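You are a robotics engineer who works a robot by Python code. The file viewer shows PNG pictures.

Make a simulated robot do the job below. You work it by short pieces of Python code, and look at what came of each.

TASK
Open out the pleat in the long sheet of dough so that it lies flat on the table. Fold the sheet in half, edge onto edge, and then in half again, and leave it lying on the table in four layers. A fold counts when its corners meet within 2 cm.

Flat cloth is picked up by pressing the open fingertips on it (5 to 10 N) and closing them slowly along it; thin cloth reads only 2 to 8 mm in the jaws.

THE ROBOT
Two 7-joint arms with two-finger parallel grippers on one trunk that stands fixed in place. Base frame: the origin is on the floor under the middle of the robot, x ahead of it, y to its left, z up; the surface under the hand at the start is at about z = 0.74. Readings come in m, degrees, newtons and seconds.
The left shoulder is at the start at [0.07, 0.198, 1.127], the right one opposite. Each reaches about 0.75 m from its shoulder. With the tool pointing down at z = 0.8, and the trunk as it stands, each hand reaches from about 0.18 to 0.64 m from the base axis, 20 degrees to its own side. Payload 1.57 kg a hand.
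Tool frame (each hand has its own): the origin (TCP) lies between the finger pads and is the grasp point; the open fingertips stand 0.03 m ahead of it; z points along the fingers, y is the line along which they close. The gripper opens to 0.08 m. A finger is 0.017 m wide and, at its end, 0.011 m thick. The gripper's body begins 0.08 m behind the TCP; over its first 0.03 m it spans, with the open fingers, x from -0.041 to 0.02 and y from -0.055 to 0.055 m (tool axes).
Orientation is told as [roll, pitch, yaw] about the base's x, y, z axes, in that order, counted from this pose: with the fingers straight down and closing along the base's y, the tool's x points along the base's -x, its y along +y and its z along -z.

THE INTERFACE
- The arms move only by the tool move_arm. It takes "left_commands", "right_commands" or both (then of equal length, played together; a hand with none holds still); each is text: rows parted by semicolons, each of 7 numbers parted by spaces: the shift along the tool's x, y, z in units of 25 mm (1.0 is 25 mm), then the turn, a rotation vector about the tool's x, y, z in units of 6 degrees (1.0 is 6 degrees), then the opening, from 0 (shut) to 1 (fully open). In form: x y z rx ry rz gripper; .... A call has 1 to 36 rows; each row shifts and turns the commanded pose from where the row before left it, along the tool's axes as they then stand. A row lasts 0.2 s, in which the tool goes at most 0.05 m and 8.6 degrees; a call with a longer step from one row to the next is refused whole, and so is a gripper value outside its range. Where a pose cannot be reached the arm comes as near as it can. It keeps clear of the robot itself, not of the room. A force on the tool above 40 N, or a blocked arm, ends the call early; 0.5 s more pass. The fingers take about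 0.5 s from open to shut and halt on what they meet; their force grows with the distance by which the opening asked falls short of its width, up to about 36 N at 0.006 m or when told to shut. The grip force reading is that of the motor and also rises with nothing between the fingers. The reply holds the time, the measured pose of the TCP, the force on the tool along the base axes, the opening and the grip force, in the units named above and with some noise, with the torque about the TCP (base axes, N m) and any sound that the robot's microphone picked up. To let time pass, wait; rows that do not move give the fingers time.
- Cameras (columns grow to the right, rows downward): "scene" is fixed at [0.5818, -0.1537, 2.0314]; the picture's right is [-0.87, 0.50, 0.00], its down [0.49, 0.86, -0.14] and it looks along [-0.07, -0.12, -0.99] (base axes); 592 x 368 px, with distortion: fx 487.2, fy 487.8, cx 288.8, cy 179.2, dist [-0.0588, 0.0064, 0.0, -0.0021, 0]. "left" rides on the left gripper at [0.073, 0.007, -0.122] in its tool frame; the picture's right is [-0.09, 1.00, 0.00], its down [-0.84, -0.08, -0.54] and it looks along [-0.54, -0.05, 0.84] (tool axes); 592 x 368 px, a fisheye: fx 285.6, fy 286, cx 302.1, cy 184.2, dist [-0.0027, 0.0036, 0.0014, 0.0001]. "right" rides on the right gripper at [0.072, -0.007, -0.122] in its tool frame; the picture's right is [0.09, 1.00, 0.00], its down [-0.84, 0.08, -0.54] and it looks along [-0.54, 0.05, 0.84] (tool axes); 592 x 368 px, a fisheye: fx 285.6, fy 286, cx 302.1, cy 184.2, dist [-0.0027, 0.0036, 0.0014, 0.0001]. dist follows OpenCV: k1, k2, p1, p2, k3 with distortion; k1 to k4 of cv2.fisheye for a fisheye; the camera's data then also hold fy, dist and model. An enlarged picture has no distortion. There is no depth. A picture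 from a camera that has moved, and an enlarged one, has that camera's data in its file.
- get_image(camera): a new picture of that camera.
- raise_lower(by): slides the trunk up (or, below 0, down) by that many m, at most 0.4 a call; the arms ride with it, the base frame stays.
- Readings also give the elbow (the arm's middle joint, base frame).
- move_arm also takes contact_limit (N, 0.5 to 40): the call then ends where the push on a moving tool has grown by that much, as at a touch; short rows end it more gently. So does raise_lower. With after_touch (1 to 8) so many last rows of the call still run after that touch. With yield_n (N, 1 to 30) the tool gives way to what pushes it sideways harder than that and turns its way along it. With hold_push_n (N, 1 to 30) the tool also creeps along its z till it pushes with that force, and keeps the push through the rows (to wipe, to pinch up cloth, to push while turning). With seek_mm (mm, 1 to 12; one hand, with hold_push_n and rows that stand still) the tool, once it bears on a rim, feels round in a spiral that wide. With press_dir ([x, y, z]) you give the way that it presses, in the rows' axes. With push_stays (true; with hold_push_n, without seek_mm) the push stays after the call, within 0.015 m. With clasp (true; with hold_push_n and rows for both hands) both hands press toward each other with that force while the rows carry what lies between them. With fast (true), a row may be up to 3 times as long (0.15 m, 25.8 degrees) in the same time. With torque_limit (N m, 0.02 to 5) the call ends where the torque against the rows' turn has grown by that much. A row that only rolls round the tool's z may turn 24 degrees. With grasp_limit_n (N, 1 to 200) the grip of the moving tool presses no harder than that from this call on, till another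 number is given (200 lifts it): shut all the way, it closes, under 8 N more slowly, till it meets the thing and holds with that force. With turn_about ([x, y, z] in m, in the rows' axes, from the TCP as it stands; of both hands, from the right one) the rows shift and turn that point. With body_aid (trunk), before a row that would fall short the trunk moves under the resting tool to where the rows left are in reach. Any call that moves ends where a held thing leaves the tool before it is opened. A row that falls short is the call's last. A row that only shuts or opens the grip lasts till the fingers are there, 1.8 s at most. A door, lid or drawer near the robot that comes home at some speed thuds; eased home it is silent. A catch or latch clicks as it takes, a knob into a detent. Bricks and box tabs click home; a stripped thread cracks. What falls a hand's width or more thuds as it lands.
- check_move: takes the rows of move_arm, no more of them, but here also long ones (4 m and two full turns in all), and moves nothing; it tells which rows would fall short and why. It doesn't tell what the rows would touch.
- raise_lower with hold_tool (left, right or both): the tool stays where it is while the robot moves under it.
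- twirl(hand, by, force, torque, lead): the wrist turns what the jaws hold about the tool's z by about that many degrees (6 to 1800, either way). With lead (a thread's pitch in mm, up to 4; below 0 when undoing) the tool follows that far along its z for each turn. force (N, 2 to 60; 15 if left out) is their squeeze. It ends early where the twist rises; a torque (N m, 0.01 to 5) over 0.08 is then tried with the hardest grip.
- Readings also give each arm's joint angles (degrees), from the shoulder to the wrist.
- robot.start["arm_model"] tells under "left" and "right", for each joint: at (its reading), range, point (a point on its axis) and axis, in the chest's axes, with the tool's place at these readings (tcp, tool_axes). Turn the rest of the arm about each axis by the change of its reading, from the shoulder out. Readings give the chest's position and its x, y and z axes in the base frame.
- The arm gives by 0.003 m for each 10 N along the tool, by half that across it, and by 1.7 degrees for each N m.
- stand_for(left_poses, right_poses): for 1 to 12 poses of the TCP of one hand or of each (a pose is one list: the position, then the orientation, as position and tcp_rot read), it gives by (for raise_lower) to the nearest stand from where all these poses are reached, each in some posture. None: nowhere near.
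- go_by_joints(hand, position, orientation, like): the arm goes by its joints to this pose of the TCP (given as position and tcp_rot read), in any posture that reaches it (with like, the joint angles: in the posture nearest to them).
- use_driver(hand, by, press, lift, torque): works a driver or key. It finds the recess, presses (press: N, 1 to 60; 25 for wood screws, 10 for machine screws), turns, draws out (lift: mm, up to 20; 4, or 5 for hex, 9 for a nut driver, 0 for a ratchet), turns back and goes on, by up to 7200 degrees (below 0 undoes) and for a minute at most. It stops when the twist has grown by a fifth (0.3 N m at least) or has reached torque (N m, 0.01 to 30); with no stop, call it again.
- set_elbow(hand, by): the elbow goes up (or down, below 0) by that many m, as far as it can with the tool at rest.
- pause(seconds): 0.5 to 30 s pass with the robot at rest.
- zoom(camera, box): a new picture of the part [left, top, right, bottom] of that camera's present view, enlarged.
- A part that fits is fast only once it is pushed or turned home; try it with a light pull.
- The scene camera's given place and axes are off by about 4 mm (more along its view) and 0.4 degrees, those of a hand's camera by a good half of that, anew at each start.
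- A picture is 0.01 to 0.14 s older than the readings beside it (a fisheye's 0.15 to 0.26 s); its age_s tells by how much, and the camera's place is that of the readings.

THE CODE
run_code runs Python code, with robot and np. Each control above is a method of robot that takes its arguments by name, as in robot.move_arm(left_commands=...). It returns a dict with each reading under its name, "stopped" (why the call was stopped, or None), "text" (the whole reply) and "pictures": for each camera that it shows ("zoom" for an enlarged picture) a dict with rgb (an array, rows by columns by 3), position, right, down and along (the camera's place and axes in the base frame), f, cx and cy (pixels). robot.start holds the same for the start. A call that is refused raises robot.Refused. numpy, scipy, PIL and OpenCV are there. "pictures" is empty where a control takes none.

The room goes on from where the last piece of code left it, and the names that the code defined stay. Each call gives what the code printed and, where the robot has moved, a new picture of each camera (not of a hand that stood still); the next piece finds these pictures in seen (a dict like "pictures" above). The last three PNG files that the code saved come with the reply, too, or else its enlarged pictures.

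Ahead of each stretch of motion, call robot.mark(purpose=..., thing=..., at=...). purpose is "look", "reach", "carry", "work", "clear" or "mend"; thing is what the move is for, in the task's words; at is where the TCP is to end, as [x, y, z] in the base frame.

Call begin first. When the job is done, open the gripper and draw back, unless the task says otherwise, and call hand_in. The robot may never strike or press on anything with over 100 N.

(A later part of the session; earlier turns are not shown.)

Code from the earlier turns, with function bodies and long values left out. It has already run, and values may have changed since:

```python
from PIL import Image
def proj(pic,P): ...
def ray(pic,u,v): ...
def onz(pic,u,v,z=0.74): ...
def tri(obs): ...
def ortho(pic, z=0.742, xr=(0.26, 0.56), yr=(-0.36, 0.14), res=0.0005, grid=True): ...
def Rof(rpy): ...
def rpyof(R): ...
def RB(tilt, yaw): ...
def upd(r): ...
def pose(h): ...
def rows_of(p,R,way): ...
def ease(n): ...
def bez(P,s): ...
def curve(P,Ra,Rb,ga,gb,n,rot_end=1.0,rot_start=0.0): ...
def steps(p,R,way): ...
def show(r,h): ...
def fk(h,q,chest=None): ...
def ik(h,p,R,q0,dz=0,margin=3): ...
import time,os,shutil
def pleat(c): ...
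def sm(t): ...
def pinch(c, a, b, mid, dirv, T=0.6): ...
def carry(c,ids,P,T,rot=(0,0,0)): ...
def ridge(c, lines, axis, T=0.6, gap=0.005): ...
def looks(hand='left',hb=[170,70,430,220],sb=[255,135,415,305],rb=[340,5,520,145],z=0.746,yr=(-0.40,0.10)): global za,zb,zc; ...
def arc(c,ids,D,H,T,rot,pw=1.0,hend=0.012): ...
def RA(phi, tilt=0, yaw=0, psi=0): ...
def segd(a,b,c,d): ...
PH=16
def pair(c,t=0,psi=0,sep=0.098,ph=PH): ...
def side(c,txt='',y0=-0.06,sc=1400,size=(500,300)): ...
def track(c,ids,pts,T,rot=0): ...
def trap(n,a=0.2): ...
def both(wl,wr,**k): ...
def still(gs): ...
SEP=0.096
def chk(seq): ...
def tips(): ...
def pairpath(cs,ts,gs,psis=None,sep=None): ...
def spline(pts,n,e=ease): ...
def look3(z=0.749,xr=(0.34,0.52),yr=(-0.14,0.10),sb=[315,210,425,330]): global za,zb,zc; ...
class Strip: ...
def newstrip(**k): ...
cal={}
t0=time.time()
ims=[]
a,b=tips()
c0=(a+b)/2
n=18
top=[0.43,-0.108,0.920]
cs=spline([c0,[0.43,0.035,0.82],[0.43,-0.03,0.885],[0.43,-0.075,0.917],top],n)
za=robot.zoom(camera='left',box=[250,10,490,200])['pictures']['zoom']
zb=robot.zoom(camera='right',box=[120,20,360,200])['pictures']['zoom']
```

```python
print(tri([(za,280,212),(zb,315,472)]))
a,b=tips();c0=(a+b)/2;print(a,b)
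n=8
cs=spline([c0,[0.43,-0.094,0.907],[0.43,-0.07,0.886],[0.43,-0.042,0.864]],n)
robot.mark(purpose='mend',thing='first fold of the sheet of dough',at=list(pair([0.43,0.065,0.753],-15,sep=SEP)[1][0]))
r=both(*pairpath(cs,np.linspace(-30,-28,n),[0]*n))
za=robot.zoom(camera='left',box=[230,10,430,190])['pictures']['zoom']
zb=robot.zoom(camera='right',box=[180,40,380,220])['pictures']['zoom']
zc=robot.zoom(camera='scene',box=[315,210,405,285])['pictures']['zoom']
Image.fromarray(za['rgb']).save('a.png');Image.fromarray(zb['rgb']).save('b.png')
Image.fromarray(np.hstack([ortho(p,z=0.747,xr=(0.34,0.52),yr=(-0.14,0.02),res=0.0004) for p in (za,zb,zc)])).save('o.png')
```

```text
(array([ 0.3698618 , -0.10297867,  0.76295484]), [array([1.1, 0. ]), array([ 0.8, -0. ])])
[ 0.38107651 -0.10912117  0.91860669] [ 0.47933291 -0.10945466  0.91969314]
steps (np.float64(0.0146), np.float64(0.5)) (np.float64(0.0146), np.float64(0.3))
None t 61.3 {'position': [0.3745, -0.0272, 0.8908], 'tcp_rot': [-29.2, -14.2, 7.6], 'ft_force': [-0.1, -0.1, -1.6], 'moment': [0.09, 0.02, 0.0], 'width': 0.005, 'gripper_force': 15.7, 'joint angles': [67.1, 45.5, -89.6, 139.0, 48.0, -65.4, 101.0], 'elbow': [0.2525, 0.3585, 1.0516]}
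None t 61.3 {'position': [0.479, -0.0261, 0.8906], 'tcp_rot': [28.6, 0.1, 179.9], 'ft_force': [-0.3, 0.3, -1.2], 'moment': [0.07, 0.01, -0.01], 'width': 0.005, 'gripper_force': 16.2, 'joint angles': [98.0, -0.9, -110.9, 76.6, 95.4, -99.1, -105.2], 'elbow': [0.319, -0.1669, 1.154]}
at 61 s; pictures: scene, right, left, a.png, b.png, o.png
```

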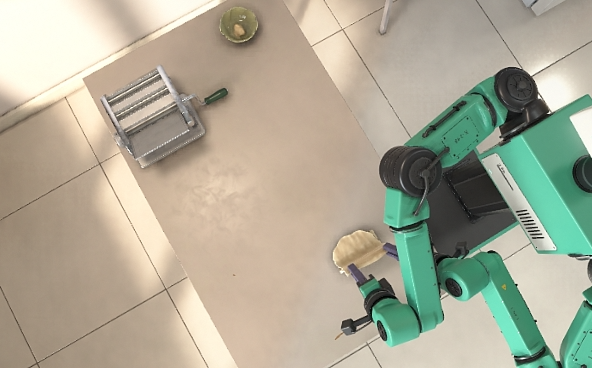

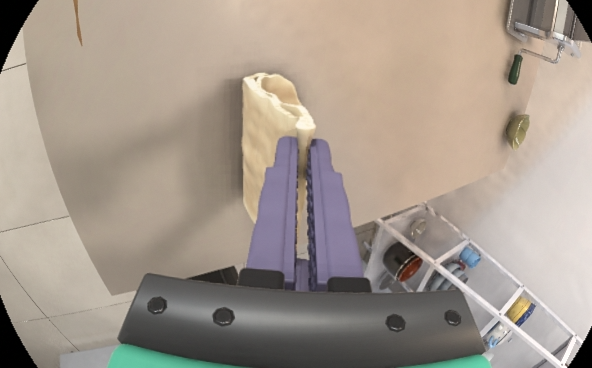

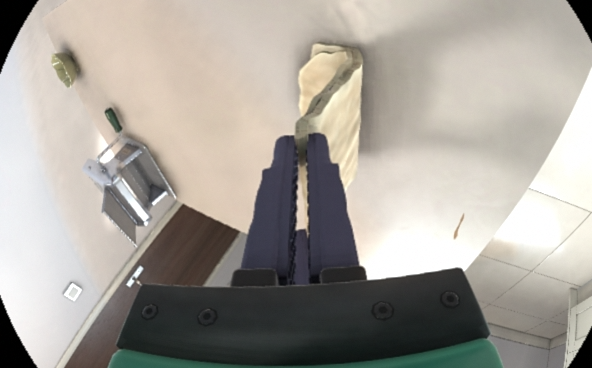

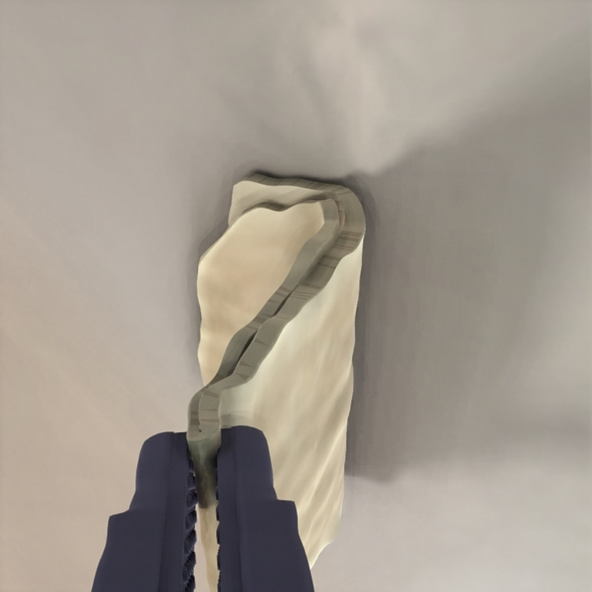

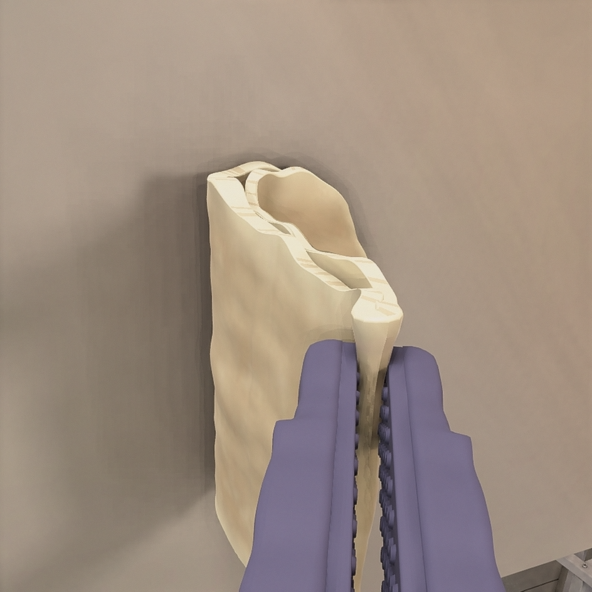

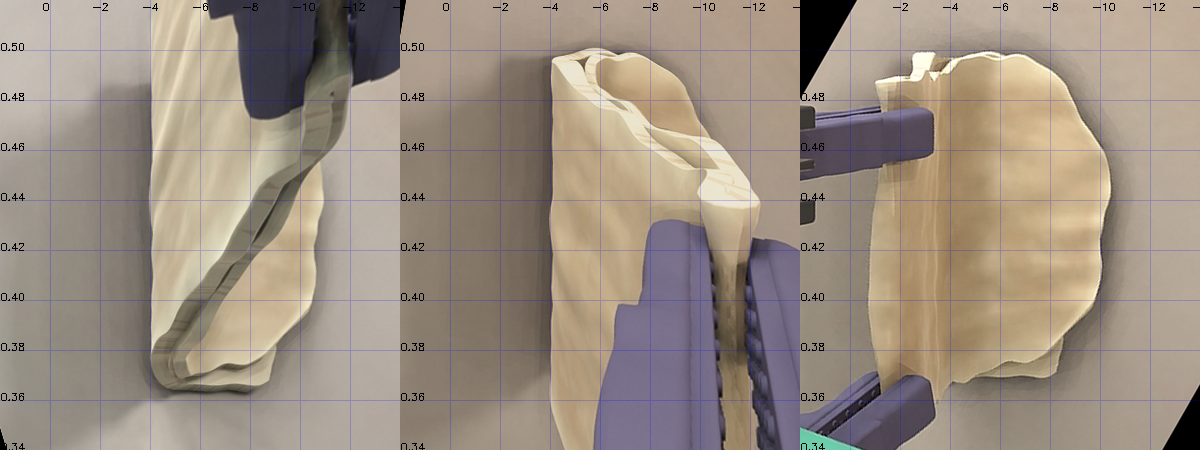

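```python
t0=time.time();ims=[]
for nm,kw in (('d',dict(dL=0.010,Lb=0.012,mu=0.3,mus=0.7,cre=1.3,ky=200)),('e',dict(dL=0.009,Lb=0.015,mu=0.35,mus=0.8,cre=1.0,ky=100))):
    s0=Strip(**kw);p=-0.108+0.184j;s0.hang(p);s0.run(0.8,lambda t:(p,-30*min(1,3*t)))
    s=copy.deepcopy(s0);s.go([(-0.094,0.913),(-0.07,0.892),(-0.042,0.87)],1.3,-28);row=[s.draw(nm)]
    for tl,pts in ((0,[(-0.014,0.913),(-0.038,0.892),(-0.066,0.87)]),(20,[(-0.014,0.913),(-0.038,0.892),(-0.066,0.87)]),(20,[(-0.024,0.913),(-0.055,0.892),(-0.086,0.87)])):
        s=Strip(**kw);p=0.184j;s.hang(p);s.run(0.6,lambda t:(p,tl*min(1,3*t)));s.go(pts,1.3,tl);row.append(s.draw('tl%d'%tl))
    ims.append(np.hstack(row))
print(time.time()-t0)
Image.fromarray(np.vstack(ims)).save('sim2.png')
for X,E in ((0.43,0.02),(0.42,0.02),(0.42,0.0)):
    print(X,E,chk([([X,-0.01,0.925],0,0),([X,E+0.02,0.92],15,0),([X,E-0.06,0.85],10,0),([X,E-0.165,0.752],5,0),([X,E-0.165,0.752],12,0),([X,E-0.08,0.82],-10,0),([X,E-0.012,0.76],-25,0),([X,E-0.012,0.76],-32,0),([X,E-0.012,0.76],-40,0)])[:800]);print()
```

```text
47.12211203575134
0.43 0.02 right hand would fall short: row 9 (row 9: joint 2 at its end (1 is at the shoulder); short by 0.005 m and 10.0 degrees; no clear posture reaches the last pose from here; it does with the tool turned by [30.0, 0.0, 0.0] degrees about the base axes; with body_aid the robot looks for a place from which the rows are in reach)

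0.42 0.02 right hand would fall short: row 9 (row 9: joint 2 at its end (1 is at the shoulder); short by 0.005 m and 8.0 degrees; no clear posture reaches the last pose from here; it does with the tool turned by [30.0, 0.0, 0.0] degrees about the base axes; with body_aid the robot looks for a place from which the rows are in reach)

0.42 0.0 right hand would fall short: row 9 (row 9: joint 2 at its end (1 is at the shoulder); short by 0.002 m and 4.0 degrees; the last pose is in reach with the trunk moved by -0.1 m; with body_aid the robot looks for a place from which the rows are in reach)
at 61 s; pictures: scene, sim2.png
```

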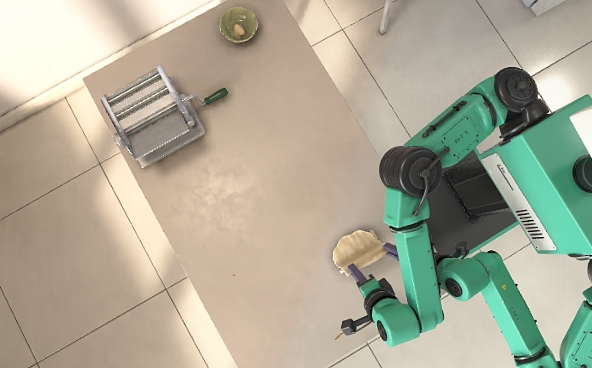

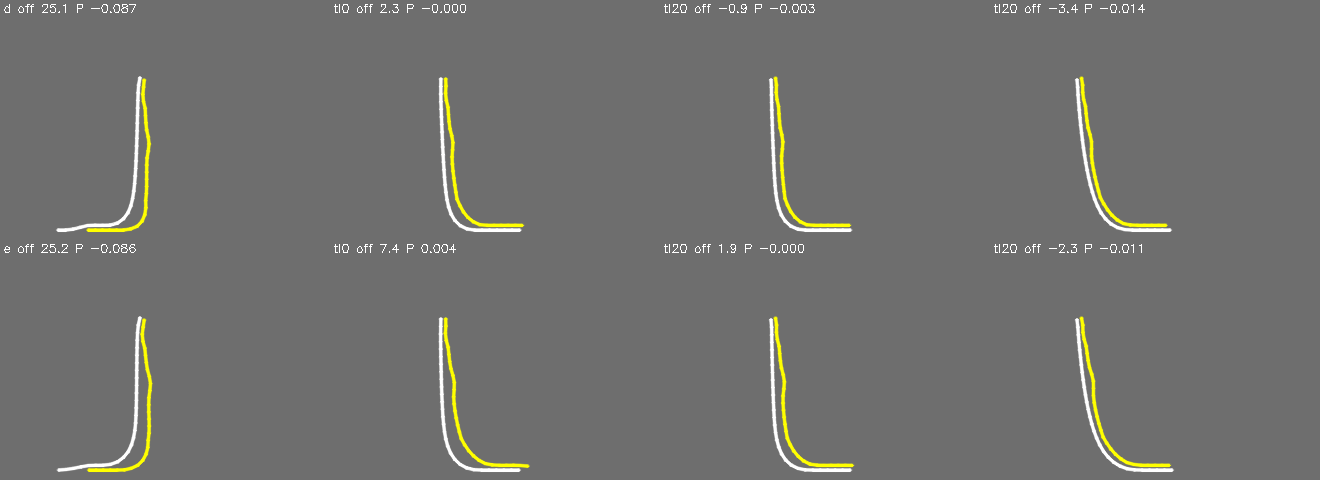

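```python
def filt(s,rows,tl,w=11.):
    # rows: commanded (y,z) each 0.2 s, followed through a second-order lag
    pts=np.array([s.p]+[a+1j*(b-0.742) for a,b in rows]);T=0.2*len(rows)+0.8;ts=np.arange(0,T,0.002)
    cmd=np.interp(ts,0.2*np.arange(len(pts)),pts);x=pts[0];v=0;o=[]
    for c_ in cmd: v+=0.002*(w*w*(c_-x)-2*w*v);x+=0.002*v;o.append(x)
    o=np.array(o);t0=s.tl
    s.run(T,lambda t:(np.interp(t*T,ts,o),t0+(tl-t0)*min(1,1.5*t)))
t0=time.time();ims=[];cal2={}
for nm,kw in (('f',dict(dL=0.0065,Lb=0.012,mu=0.35,mus=0.85,cre=1.3,ky=200)),):
    s0=Strip(**kw);p=-0.108+0.181j;s0.hang(p);s0.run(0.8,lambda t:(p,-30*min(1,3*t)))
    s0.go([(-0.094,0.910),(-0.07,0.889),(-0.042,0.867)],1.3,-28);row=[s0.draw(nm)];cal2[nm]=s0
    for z in (0.765,0.778,0.795):
        s1=copy.deepcopy(s0);y0=s0.x[1,-1].real+0.171-(z-0.748)*0.75;s1.go([(y0,z)],1.2,-14);row.append(s1.draw('z%.3f y%.3f'%(z,y0)))
        yt=s0.x[1,-1].real+0.171-(z-0.748)*0.3+0.018
        s=copy.deepcopy(s1);s.go([(yt,z)],1.2,-12);row.append(s.draw('slow'))
        s=copy.deepcopy(s1);filt(s,[(yt,z)],-12);row.append(s.draw('brisk'))
    row+= [row[0]*0]*2
print(time.time()-t0)
Image.fromarray(np.vstack([np.hstack(row[i:i+4]) for i in (0,4,8)])).save('sim2.png')
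```

```text
35.16672158241272
at 61 s; pictures: sim2.png
```

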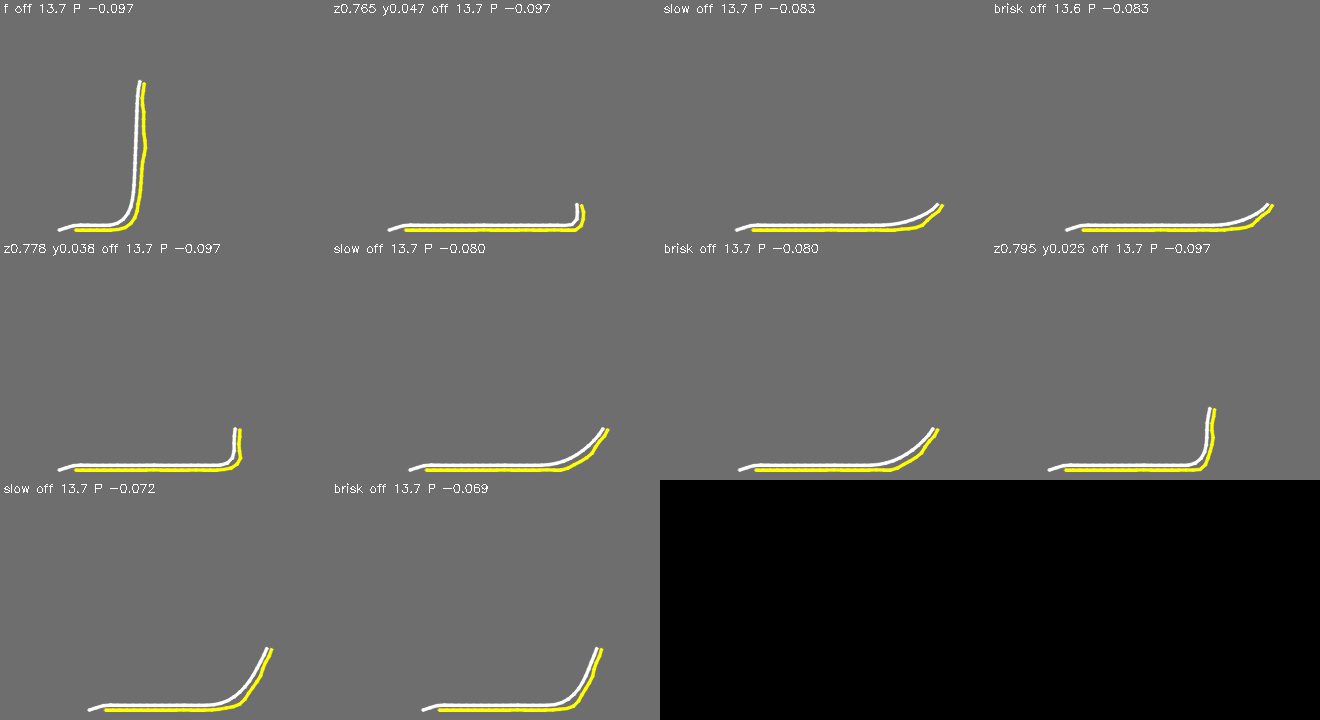

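```python
a,b=tips();c0=(a+b)/2
n=8
S_=np.array([0.05,0.15,0.28,0.42,0.57,0.72,0.86,1.0])
cs=spline([c0,[0.43,0.0,0.815],[0.43,0.036,0.770]],n,lambda n:S_)+[np.array([0.43,0.074,0.767])]*2
ts=list(-28+16*S_)+[-12,-12]
robot.mark(purpose='work',thing='first fold of the sheet of dough',at=list(pair([0.43,0.074,0.767],-12,sep=SEP)[1][0]))
r=both(*pairpath(cs,ts,[0]*len(cs)))
look3(z=0.747,yr=(-0.12,0.12))
```

```text
steps (np.float64(0.0381), np.float64(2.4)) (np.float64(0.0381), np.float64(2.4))
None t 63.9 {'position': [0.3744, 0.0809, 0.7937], 'tcp_rot': [-12.4, -15.9, 3.0], 'ft_force': [0.1, -0.1, 0.0], 'moment': [0.0, 0.06, -0.01], 'width': 0.005, 'gripper_force': 16.1, 'joint angles': [61.8, 56.8, -100.2, 136.1, 38.0, -66.4, 90.5], 'elbow': [0.2101, 0.3925, 1.0506]}
None t 63.9 {'position': [0.4765, 0.0798, 0.7983], 'tcp_rot': [11.7, -0.1, 179.8], 'ft_force': [-0.4, 0.2, -0.6], 'moment': [-0.06, -0.03, 0.01], 'width': 0.005, 'gripper_force': 15.6, 'joint angles': [82.9, -16.1, -110.0, 53.0, 91.3, -82.4, -109.4], 'elbow': [0.2994, -0.1039, 1.0904]}
at 64 s; pictures: scene, right, left, a.png, b.png, o.png
```

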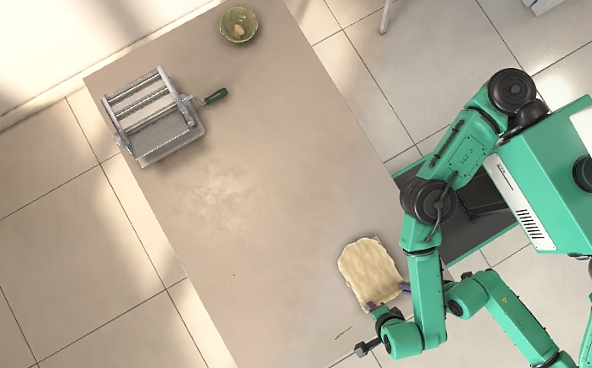

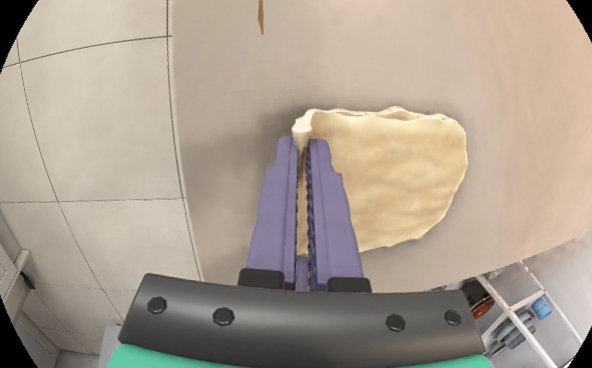

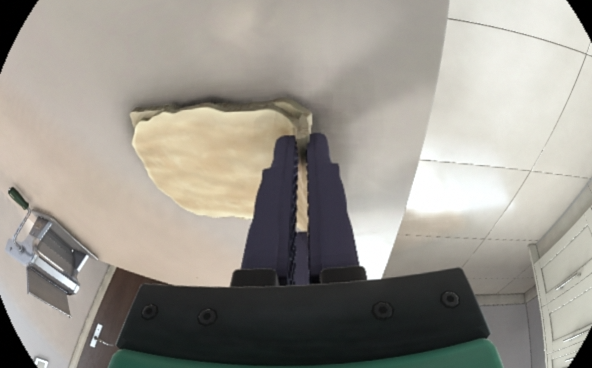

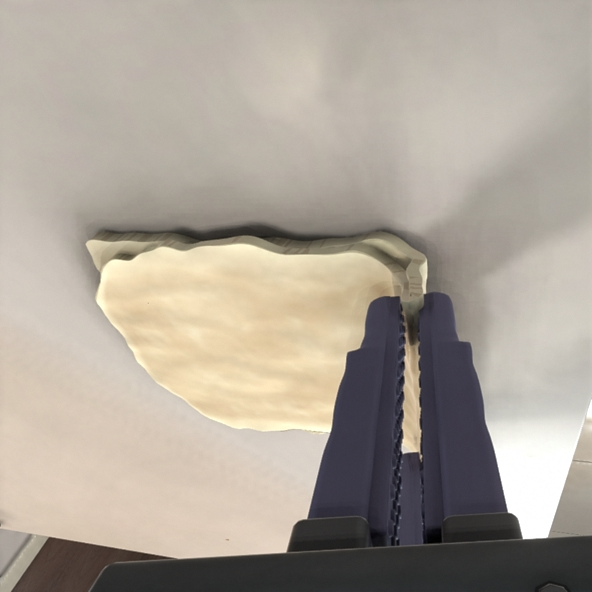

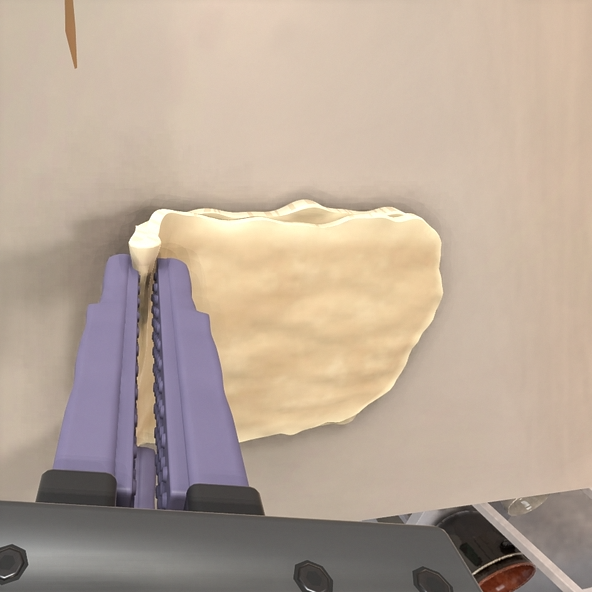

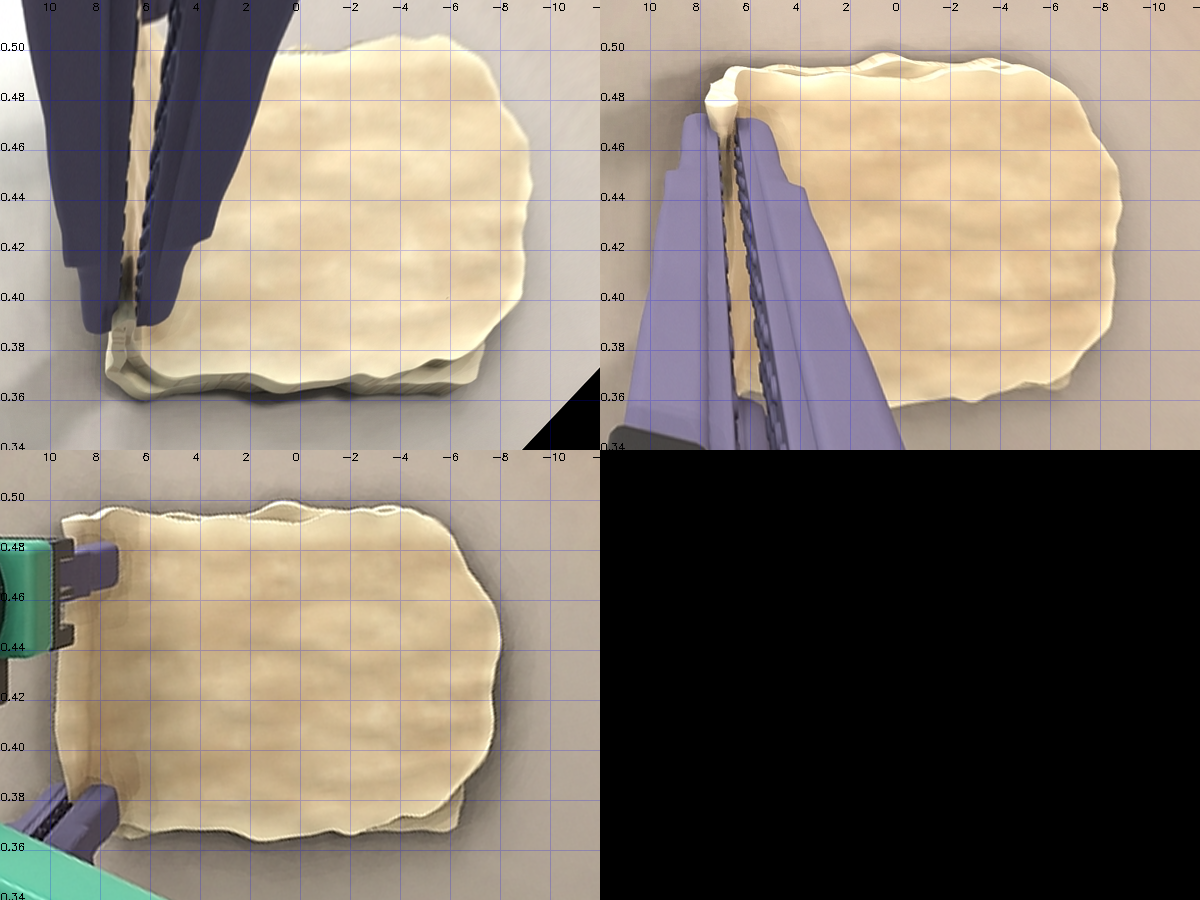

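```python
a,b=tips();c0=(a+b)/2
n=5;e=np.array([0.43,0.078,0.7525])
cs=[c0+(e-c0)*s for s in ease(n)]
robot.mark(purpose='work',thing='first fold of the sheet of dough',at=list(pair(e,-5,sep=SEP)[1][0]))
r=both(*pairpath(cs+[e]*3,list(-12+7*ease(n))+[-5]*3,[0]*n+[0.14,0.22,0.28]))
print(tips())
look3(z=0.747,yr=(-0.12,0.12))
zd=robot.zoom(camera='left',box=[250,90,360,190])['pictures']['zoom']
ze=robot.zoom(camera='right',box=[250,90,360,190])['pictures']['zoom']
Image.fromarray(np.hstack([za['rgb'],zd['rgb']])).save('a.png');Image.fromarray(np.hstack([zb['rgb'],ze['rgb']])).save('b.png')
```

```text
steps (np.float64(0.0039), np.float64(1.9)) (np.float64(0.0039), np.float64(1.9))
None t 66.2 {'position': [0.3735, 0.0809, 0.7826], 'tcp_rot': [-5.2, -15.5, 1.8], 'ft_force': [-0.6, -0.6, 1.4], 'mean force': [-0.04, 0.17, 0.05], 'moment': [-0.02, 0.02, 0.02], 'width': 0.0219, 'gripper_force': 0.0, 'joint angles': [63.2, 50.4, -102.9, 132.8, 37.7, -73.7, 93.1], 'elbow': [0.2302, 0.3731, 1.0427]}
None t 66.2 {'position': [0.4802, 0.0805, 0.7825], 'tcp_rot': [4.9, -0.2, -179.8], 'ft_force': [-0.3, 0.1, 0.1], 'mean force': [-0.28, -0.01, 0.08], 'moment': [0.0, -0.04, 0.01], 'width': 0.022, 'gripper_force': 0.0, 'joint angles': [81.4, -10.2, -108.9, 59.3, 89.9, -75.4, -109.2], 'elbow': [0.3076, -0.1283, 1.0855]}
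[array([0.38156562, 0.07843315, 0.75381006]), array([0.48010461, 0.07793714, 0.75260982])]
at 66 s; pictures: scene, right, left, o.png, a.png, b.png
```

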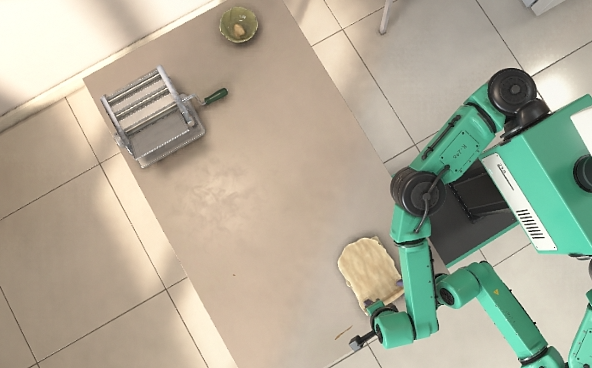

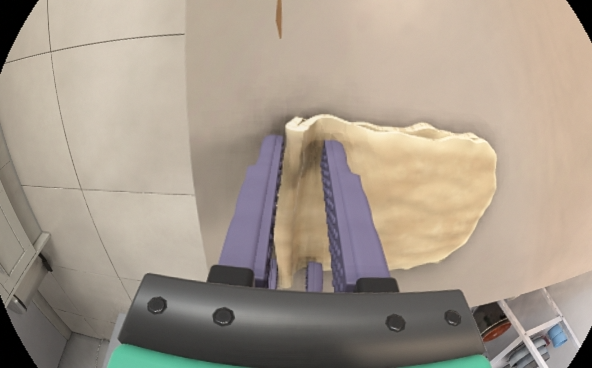

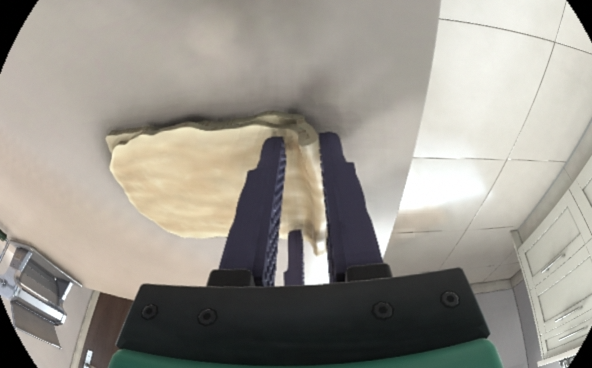

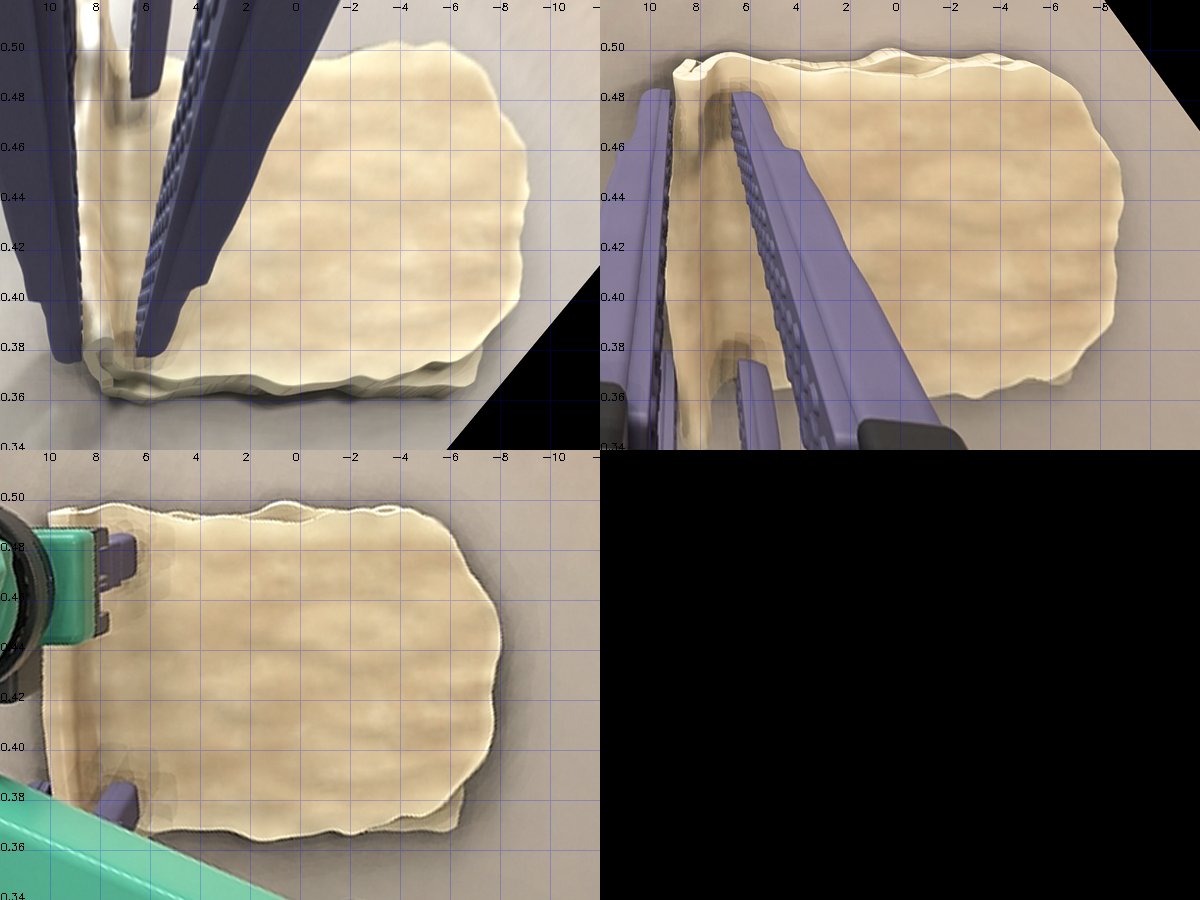

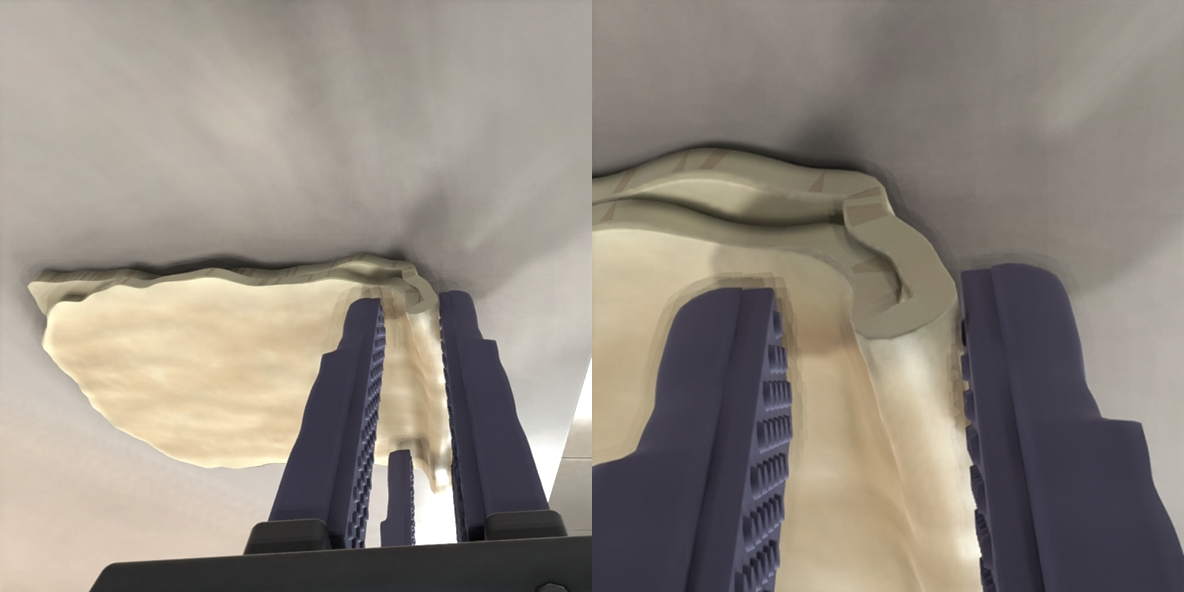

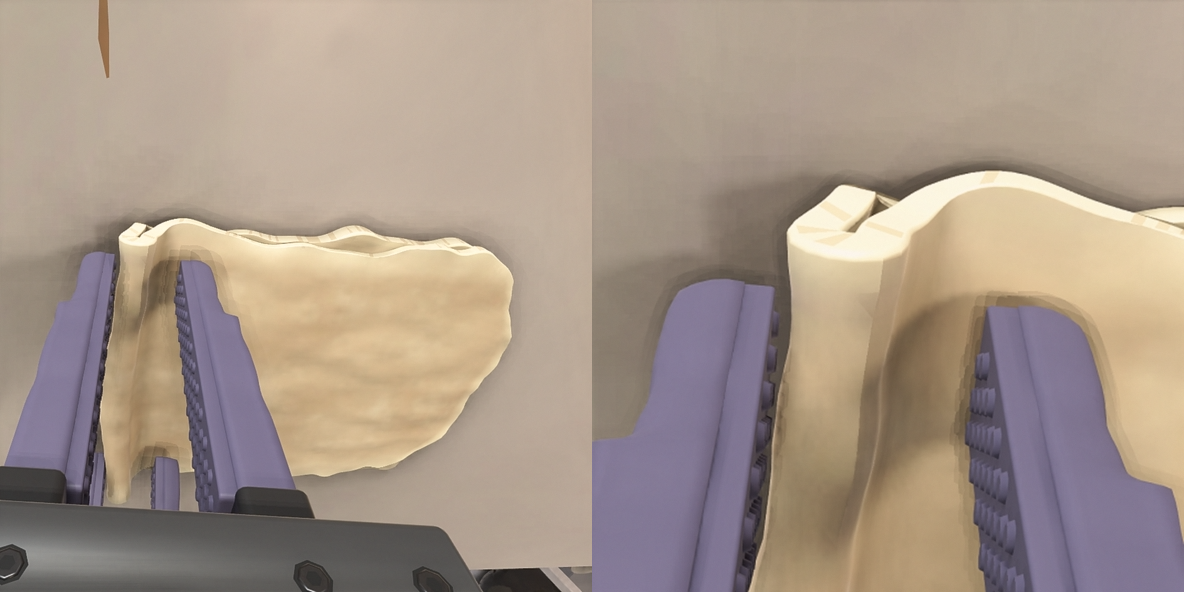

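```python
e=np.array([0.4305,0.082,0.7555])
a,b=tips();c0=(a+b)/2
cs=[c0+(e-c0)*s for s in (0.5,1,1,1,1,1,1,1)]
robot.mark(purpose='clear',thing='first fold of the sheet of dough',at=list(pair(e,-5,sep=0.097)[1][0]))
r=both(*pairpath(cs,[-5]*8,[0.33]+[0.36]*7,sep=0.097))
print(tips())
look3(z=0.747,yr=(-0.12,0.12))
zd=robot.zoom(camera='left',box=[250,90,360,190])['pictures']['zoom']
ze=robot.zoom(camera='right',box=[250,90,360,190])['pictures']['zoom']
Image.fromarray(np.hstack([za['rgb'],zd['rgb']])).save('a.png');Image.fromarray(np.hstack([zb['rgb'],ze['rgb']])).save('b.png')
```

```text
steps (np.float64(0.0022), np.float64(0.6)) (np.float64(0.003), np.float64(0.3))
None t 67.9 {'position': [0.3714, 0.0835, 0.7842], 'tcp_rot': [-5.2, -16.2, 1.2], 'ft_force': [-0.7, -0.8, -0.2], 'mean force': [0.08, -0.18, -0.03], 'moment': [-0.01, 0.0, -0.01], 'width': 0.0291, 'gripper_force': 0.0, 'joint angles': [63.1, 51.5, -103.1, 133.6, 36.7, -73.4, 92.6], 'elbow': [0.2262, 0.3779, 1.0418]}
None t 67.9 {'position': [0.4775, 0.0849, 0.7852], 'tcp_rot': [4.9, 0.4, -179.9], 'ft_force': [0.2, 0.3, -0.5], 'mean force': [-0.08, 0.18, -0.02], 'moment': [0.03, -0.01, 0.0], 'width': 0.0289, 'gripper_force': 0.1, 'joint angles': [81.9, -10.2, -108.8, 60.5, 89.4, -75.3, -107.9], 'elbow': [0.3096, -0.1294, 1.0828]}
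[array([0.3797904 , 0.08095618, 0.75550976]), array([0.47771314, 0.08233786, 0.75531037])]
at 68 s; pictures: scene, right, left, o.png, a.png, b.png
```

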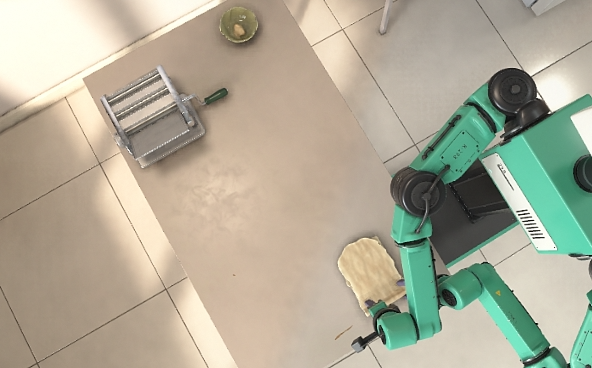

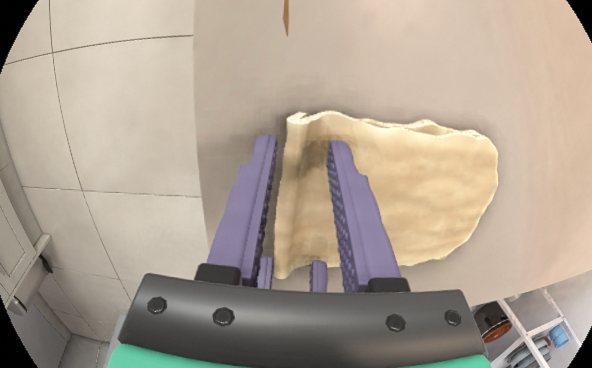

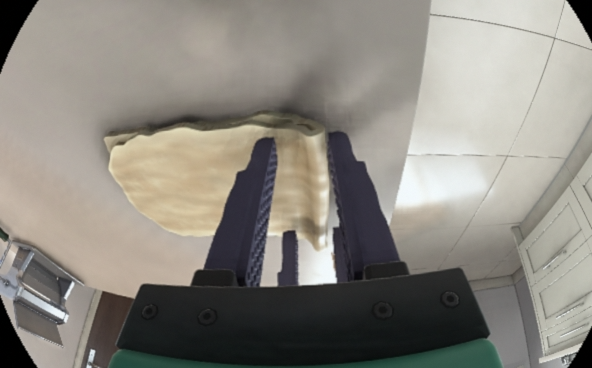

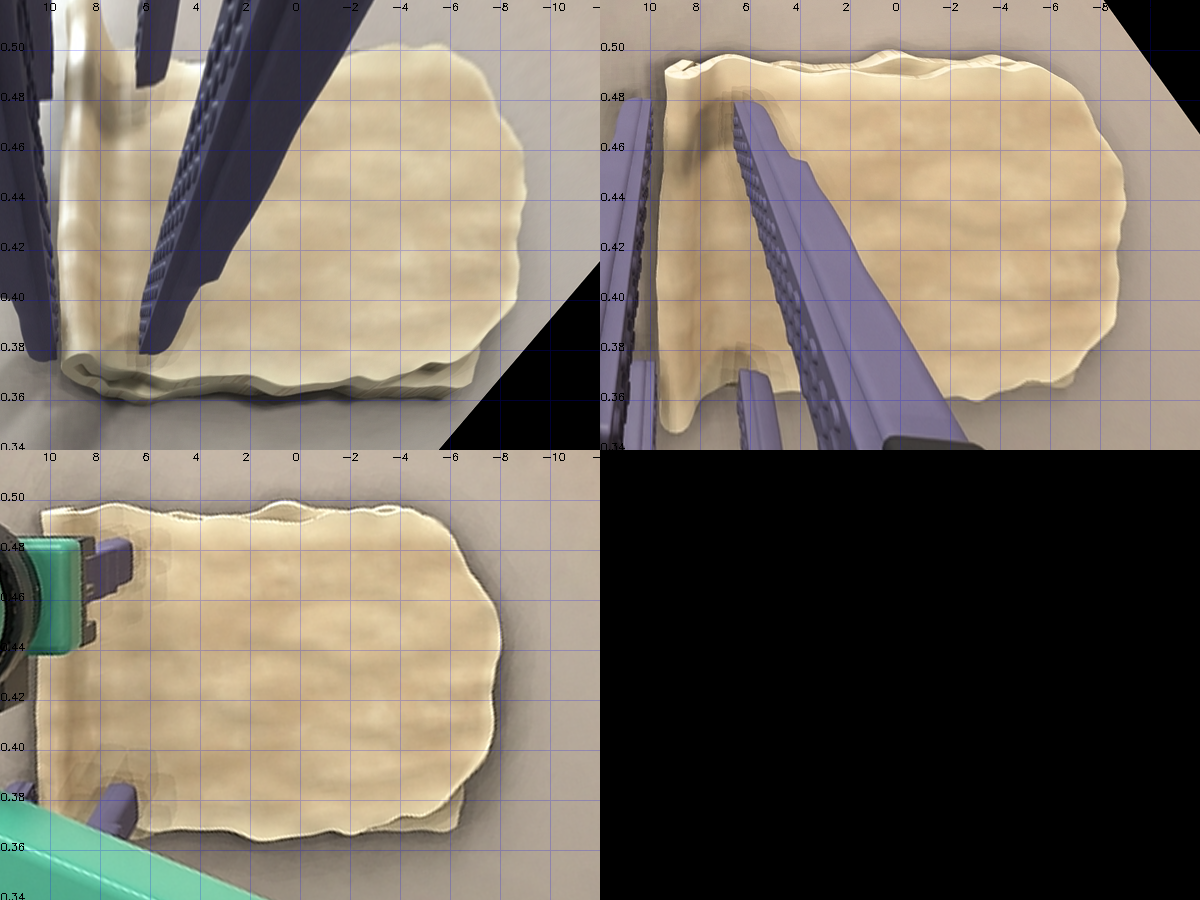

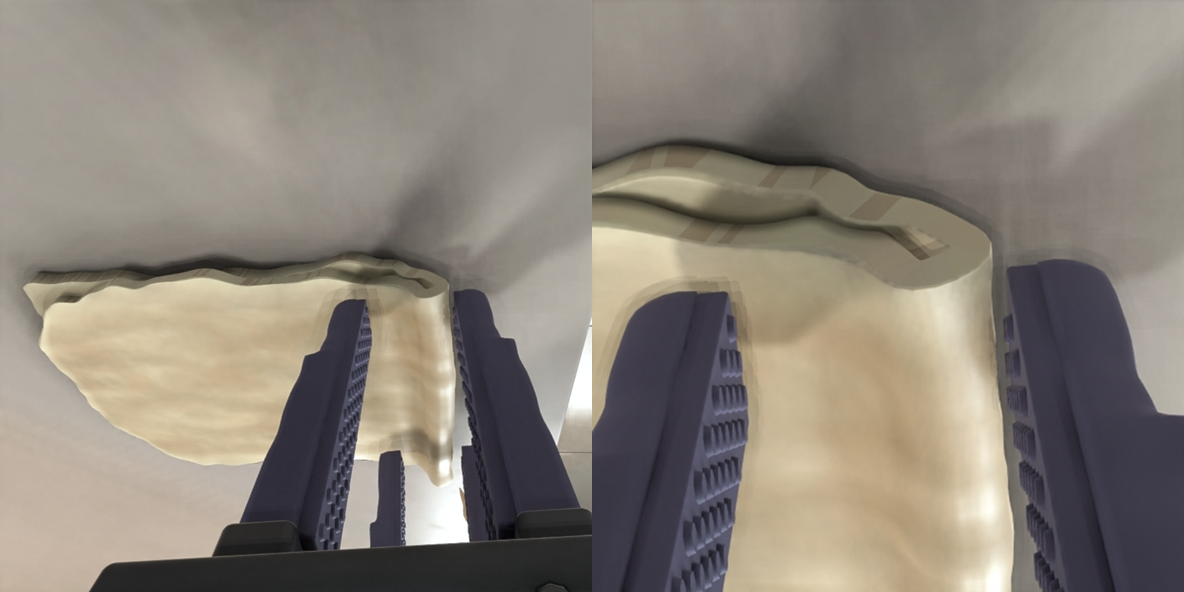

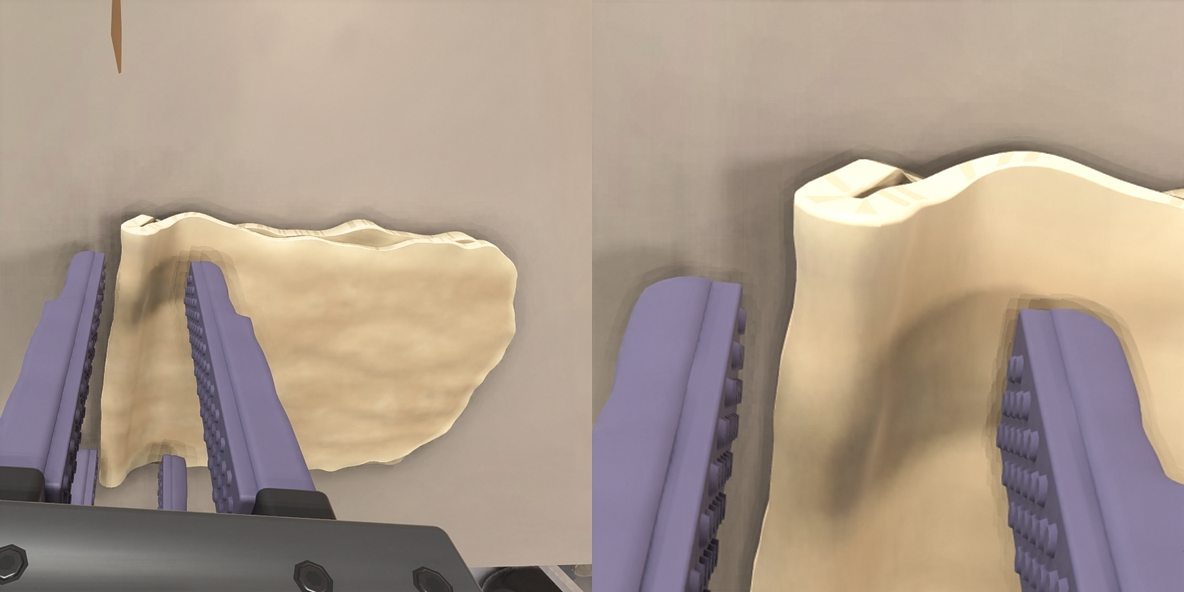

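```python
def onx(pic,u,v,x):
    d=ray(pic,u,v); return pic['position']+d*(x-pic['position'][0])/d[0]
print('near top',tri([(zd,338,289),(zb,111,487)]))
print('far top',tri([(ze,258,224),(za,439,487)]))
for nm,(u,v) in dict(nose=(399,245),top=(338,289),Pbend=(240,167),Plow=(90,146),Mtop=(200,250),Mconc=(255,258)).items():
    print(nm,onx(zd,u,v,0.366).round(4))
for nm,(u,v) in dict(nose=(203,195),top=(258,224),Pbend=(270,160),M=(340,195)).items():
    print(nm,onx(ze,u,v,0.495).round(4))
print(tri([(za,25,283),(zb,398,465)]))
pl,Rl=pose('left');pr,Rq=pose('right')
for tR in (-10,-13,-16):
    Q1=RA(PH,-25);Q2=RA(0,tR,180)
    print(tR,robot.check_move(left_commands=rows_of(pl,Rl,[(np.array([0.383,0.085,0.75])-0.03*Q1[:,2],Q1,0.36)]),right_commands=rows_of(pr,Rq,[(np.array([0.478,0.083,0.75])-0.03*Q2[:,2],Q2,0.36)]))['text'])
```

```text
near top (array([0.36640762, 0.09037632, 0.76236989]), [array([ 4.5, -0.5]), array([1. , 0.1])])
far top (array([0.49476399, 0.08820946, 0.76368745]), [array([11.1,  1.2]), array([ 2.1, -0.2])])
nose [0.366  0.0961 0.7561]
top [0.366  0.09   0.7629]
Pbend [0.366  0.0781 0.7411]
Plow [0.366  0.06   0.7356]
Mtop [0.366  0.075  0.7557]
Mconc [0.366  0.081  0.7574]
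nose [0.495  0.0947 0.7567]
top [0.495  0.0894 0.7642]
Pbend [0.495  0.0866 0.7437]
M [0.495  0.0797 0.7538]
(array([ 0.36569407, -0.06741753,  0.74702215]), [array([-3.1,  1.4]), array([-2. , -1.3])])
-10 every row is in reach
-13 every row is in reach
-16 right hand would fall short: row 1 (row 1: joint 2 at its end (1 is at the shoulder); short by 0.004 m and 4.0 degrees; the last pose is in reach with the trunk moved by -0.1 m; with body_aid the robot looks for a place from which the rows are in reach)
at 68 s; pictures: scene
```

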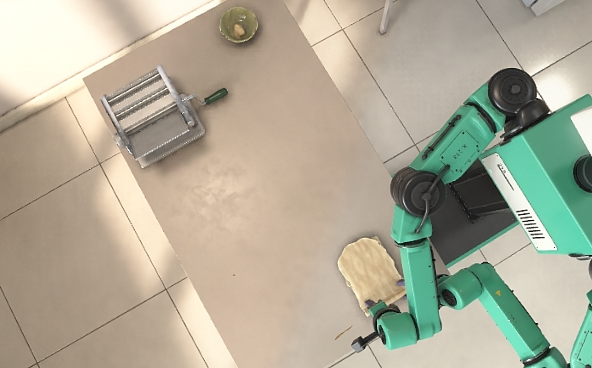

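```python
def W(tip,Q,g): return (np.array(tip,float)-0.03*Q[:,2],Q,g)
L_=[(0.381,0.083,0.7545,-11,0.36),(0.383,0.0845,0.7525,-17,0.36),(0.384,0.085,0.7512,-22,0.36),
    (0.384,0.0845,0.7512,-22,0.31),(0.384,0.0838,0.7522,-22,0.25),(0.384,0.083,0.7532,-21,0.19),(0.384,0.082,0.7532,-19,0.13),(0.384,0.0815,0.7522,-17,0.07),(0.384,0.081,0.752,-15,0),(0.384,0.081,0.752,-15,0),(0.384,0.081,0.752,-15,0)]
R_=[(0.478,0.0825,0.7535,-8,0.36),(0.478,0.083,0.7515,-11,0.36),(0.478,0.083,0.7505,-12,0.36),
    (0.478,0.083,0.7505,-12,0.31),(0.478,0.0828,0.7515,-12,0.25),(0.478,0.0825,0.7525,-12,0.19),(0.478,0.082,0.7525,-12,0.13),(0.478,0.082,0.752,-12,0.07),(0.478,0.082,0.7515,-12,0),(0.478,0.082,0.7515,-12,0),(0.478,0.082,0.7515,-12,0)]
wl=[W(a[:3],RA(PH,a[3]),a[4]) for a in L_];wr=[W(a[:3],RA(0,a[3],180),a[4]) for a in R_]
robot.mark(purpose='reach',thing='folded edge of the sheet of dough',at=list(wr[-1][0]))
r=both(wl,wr);print(tips())
def close_look(z=0.747,yr=(-0.12,0.12)):
    global zd,ze
    look3(z=z,yr=yr)
    zd=robot.zoom(camera='left',box=[250,90,360,190])['pictures']['zoom']
    ze=robot.zoom(camera='right',box=[250,90,360,190])['pictures']['zoom']
    Image.fromarray(np.hstack([za['rgb'],zd['rgb']])).save('a.png');Image.fromarray(np.hstack([zb['rgb'],ze['rgb']])).save('b.png')
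close_look()
```

```text
steps (np.float64(0.0056), np.float64(6.0)) (np.float64(0.0031), np.float64(3.1))
None t 71.9 {'position': [0.3777, 0.0896, 0.7792], 'tcp_rot': [-15.7, -15.4, 4.3], 'ft_force': [0.4, 0.8, 0.4], 'mean force': [-0.16, 0.55, 0.61], 'moment': [-0.02, -0.01, 0.03], 'width': 0.0053, 'gripper_force': 18.9, 'joint angles': [59.4, 59.5, -100.7, 133.7, 36.1, -59.2, 89.1], 'elbow': [0.1975, 0.3984, 1.0467]}
None t 71.9 {'position': [0.4774, 0.0894, 0.7798], 'tcp_rot': [12.0, -0.1, 179.7], 'ft_force': [0.1, -0.2, 0.2], 'mean force': [0.2, -0.2, 0.36], 'moment': [0.0, 0.02, 0.05], 'width': 0.005, 'gripper_force': 19.3, 'joint angles': [78.1, -22.0, -110.6, 42.0, 89.6, -81.9, -113.4], 'elbow': [0.2866, -0.0799, 1.0722]}
[array([0.38595655, 0.08207988, 0.7513562 ]), array([0.47731613, 0.083163  , 0.75045562])]
at 72 s; pictures: scene, right, left, o.png, a.png, b.png
```

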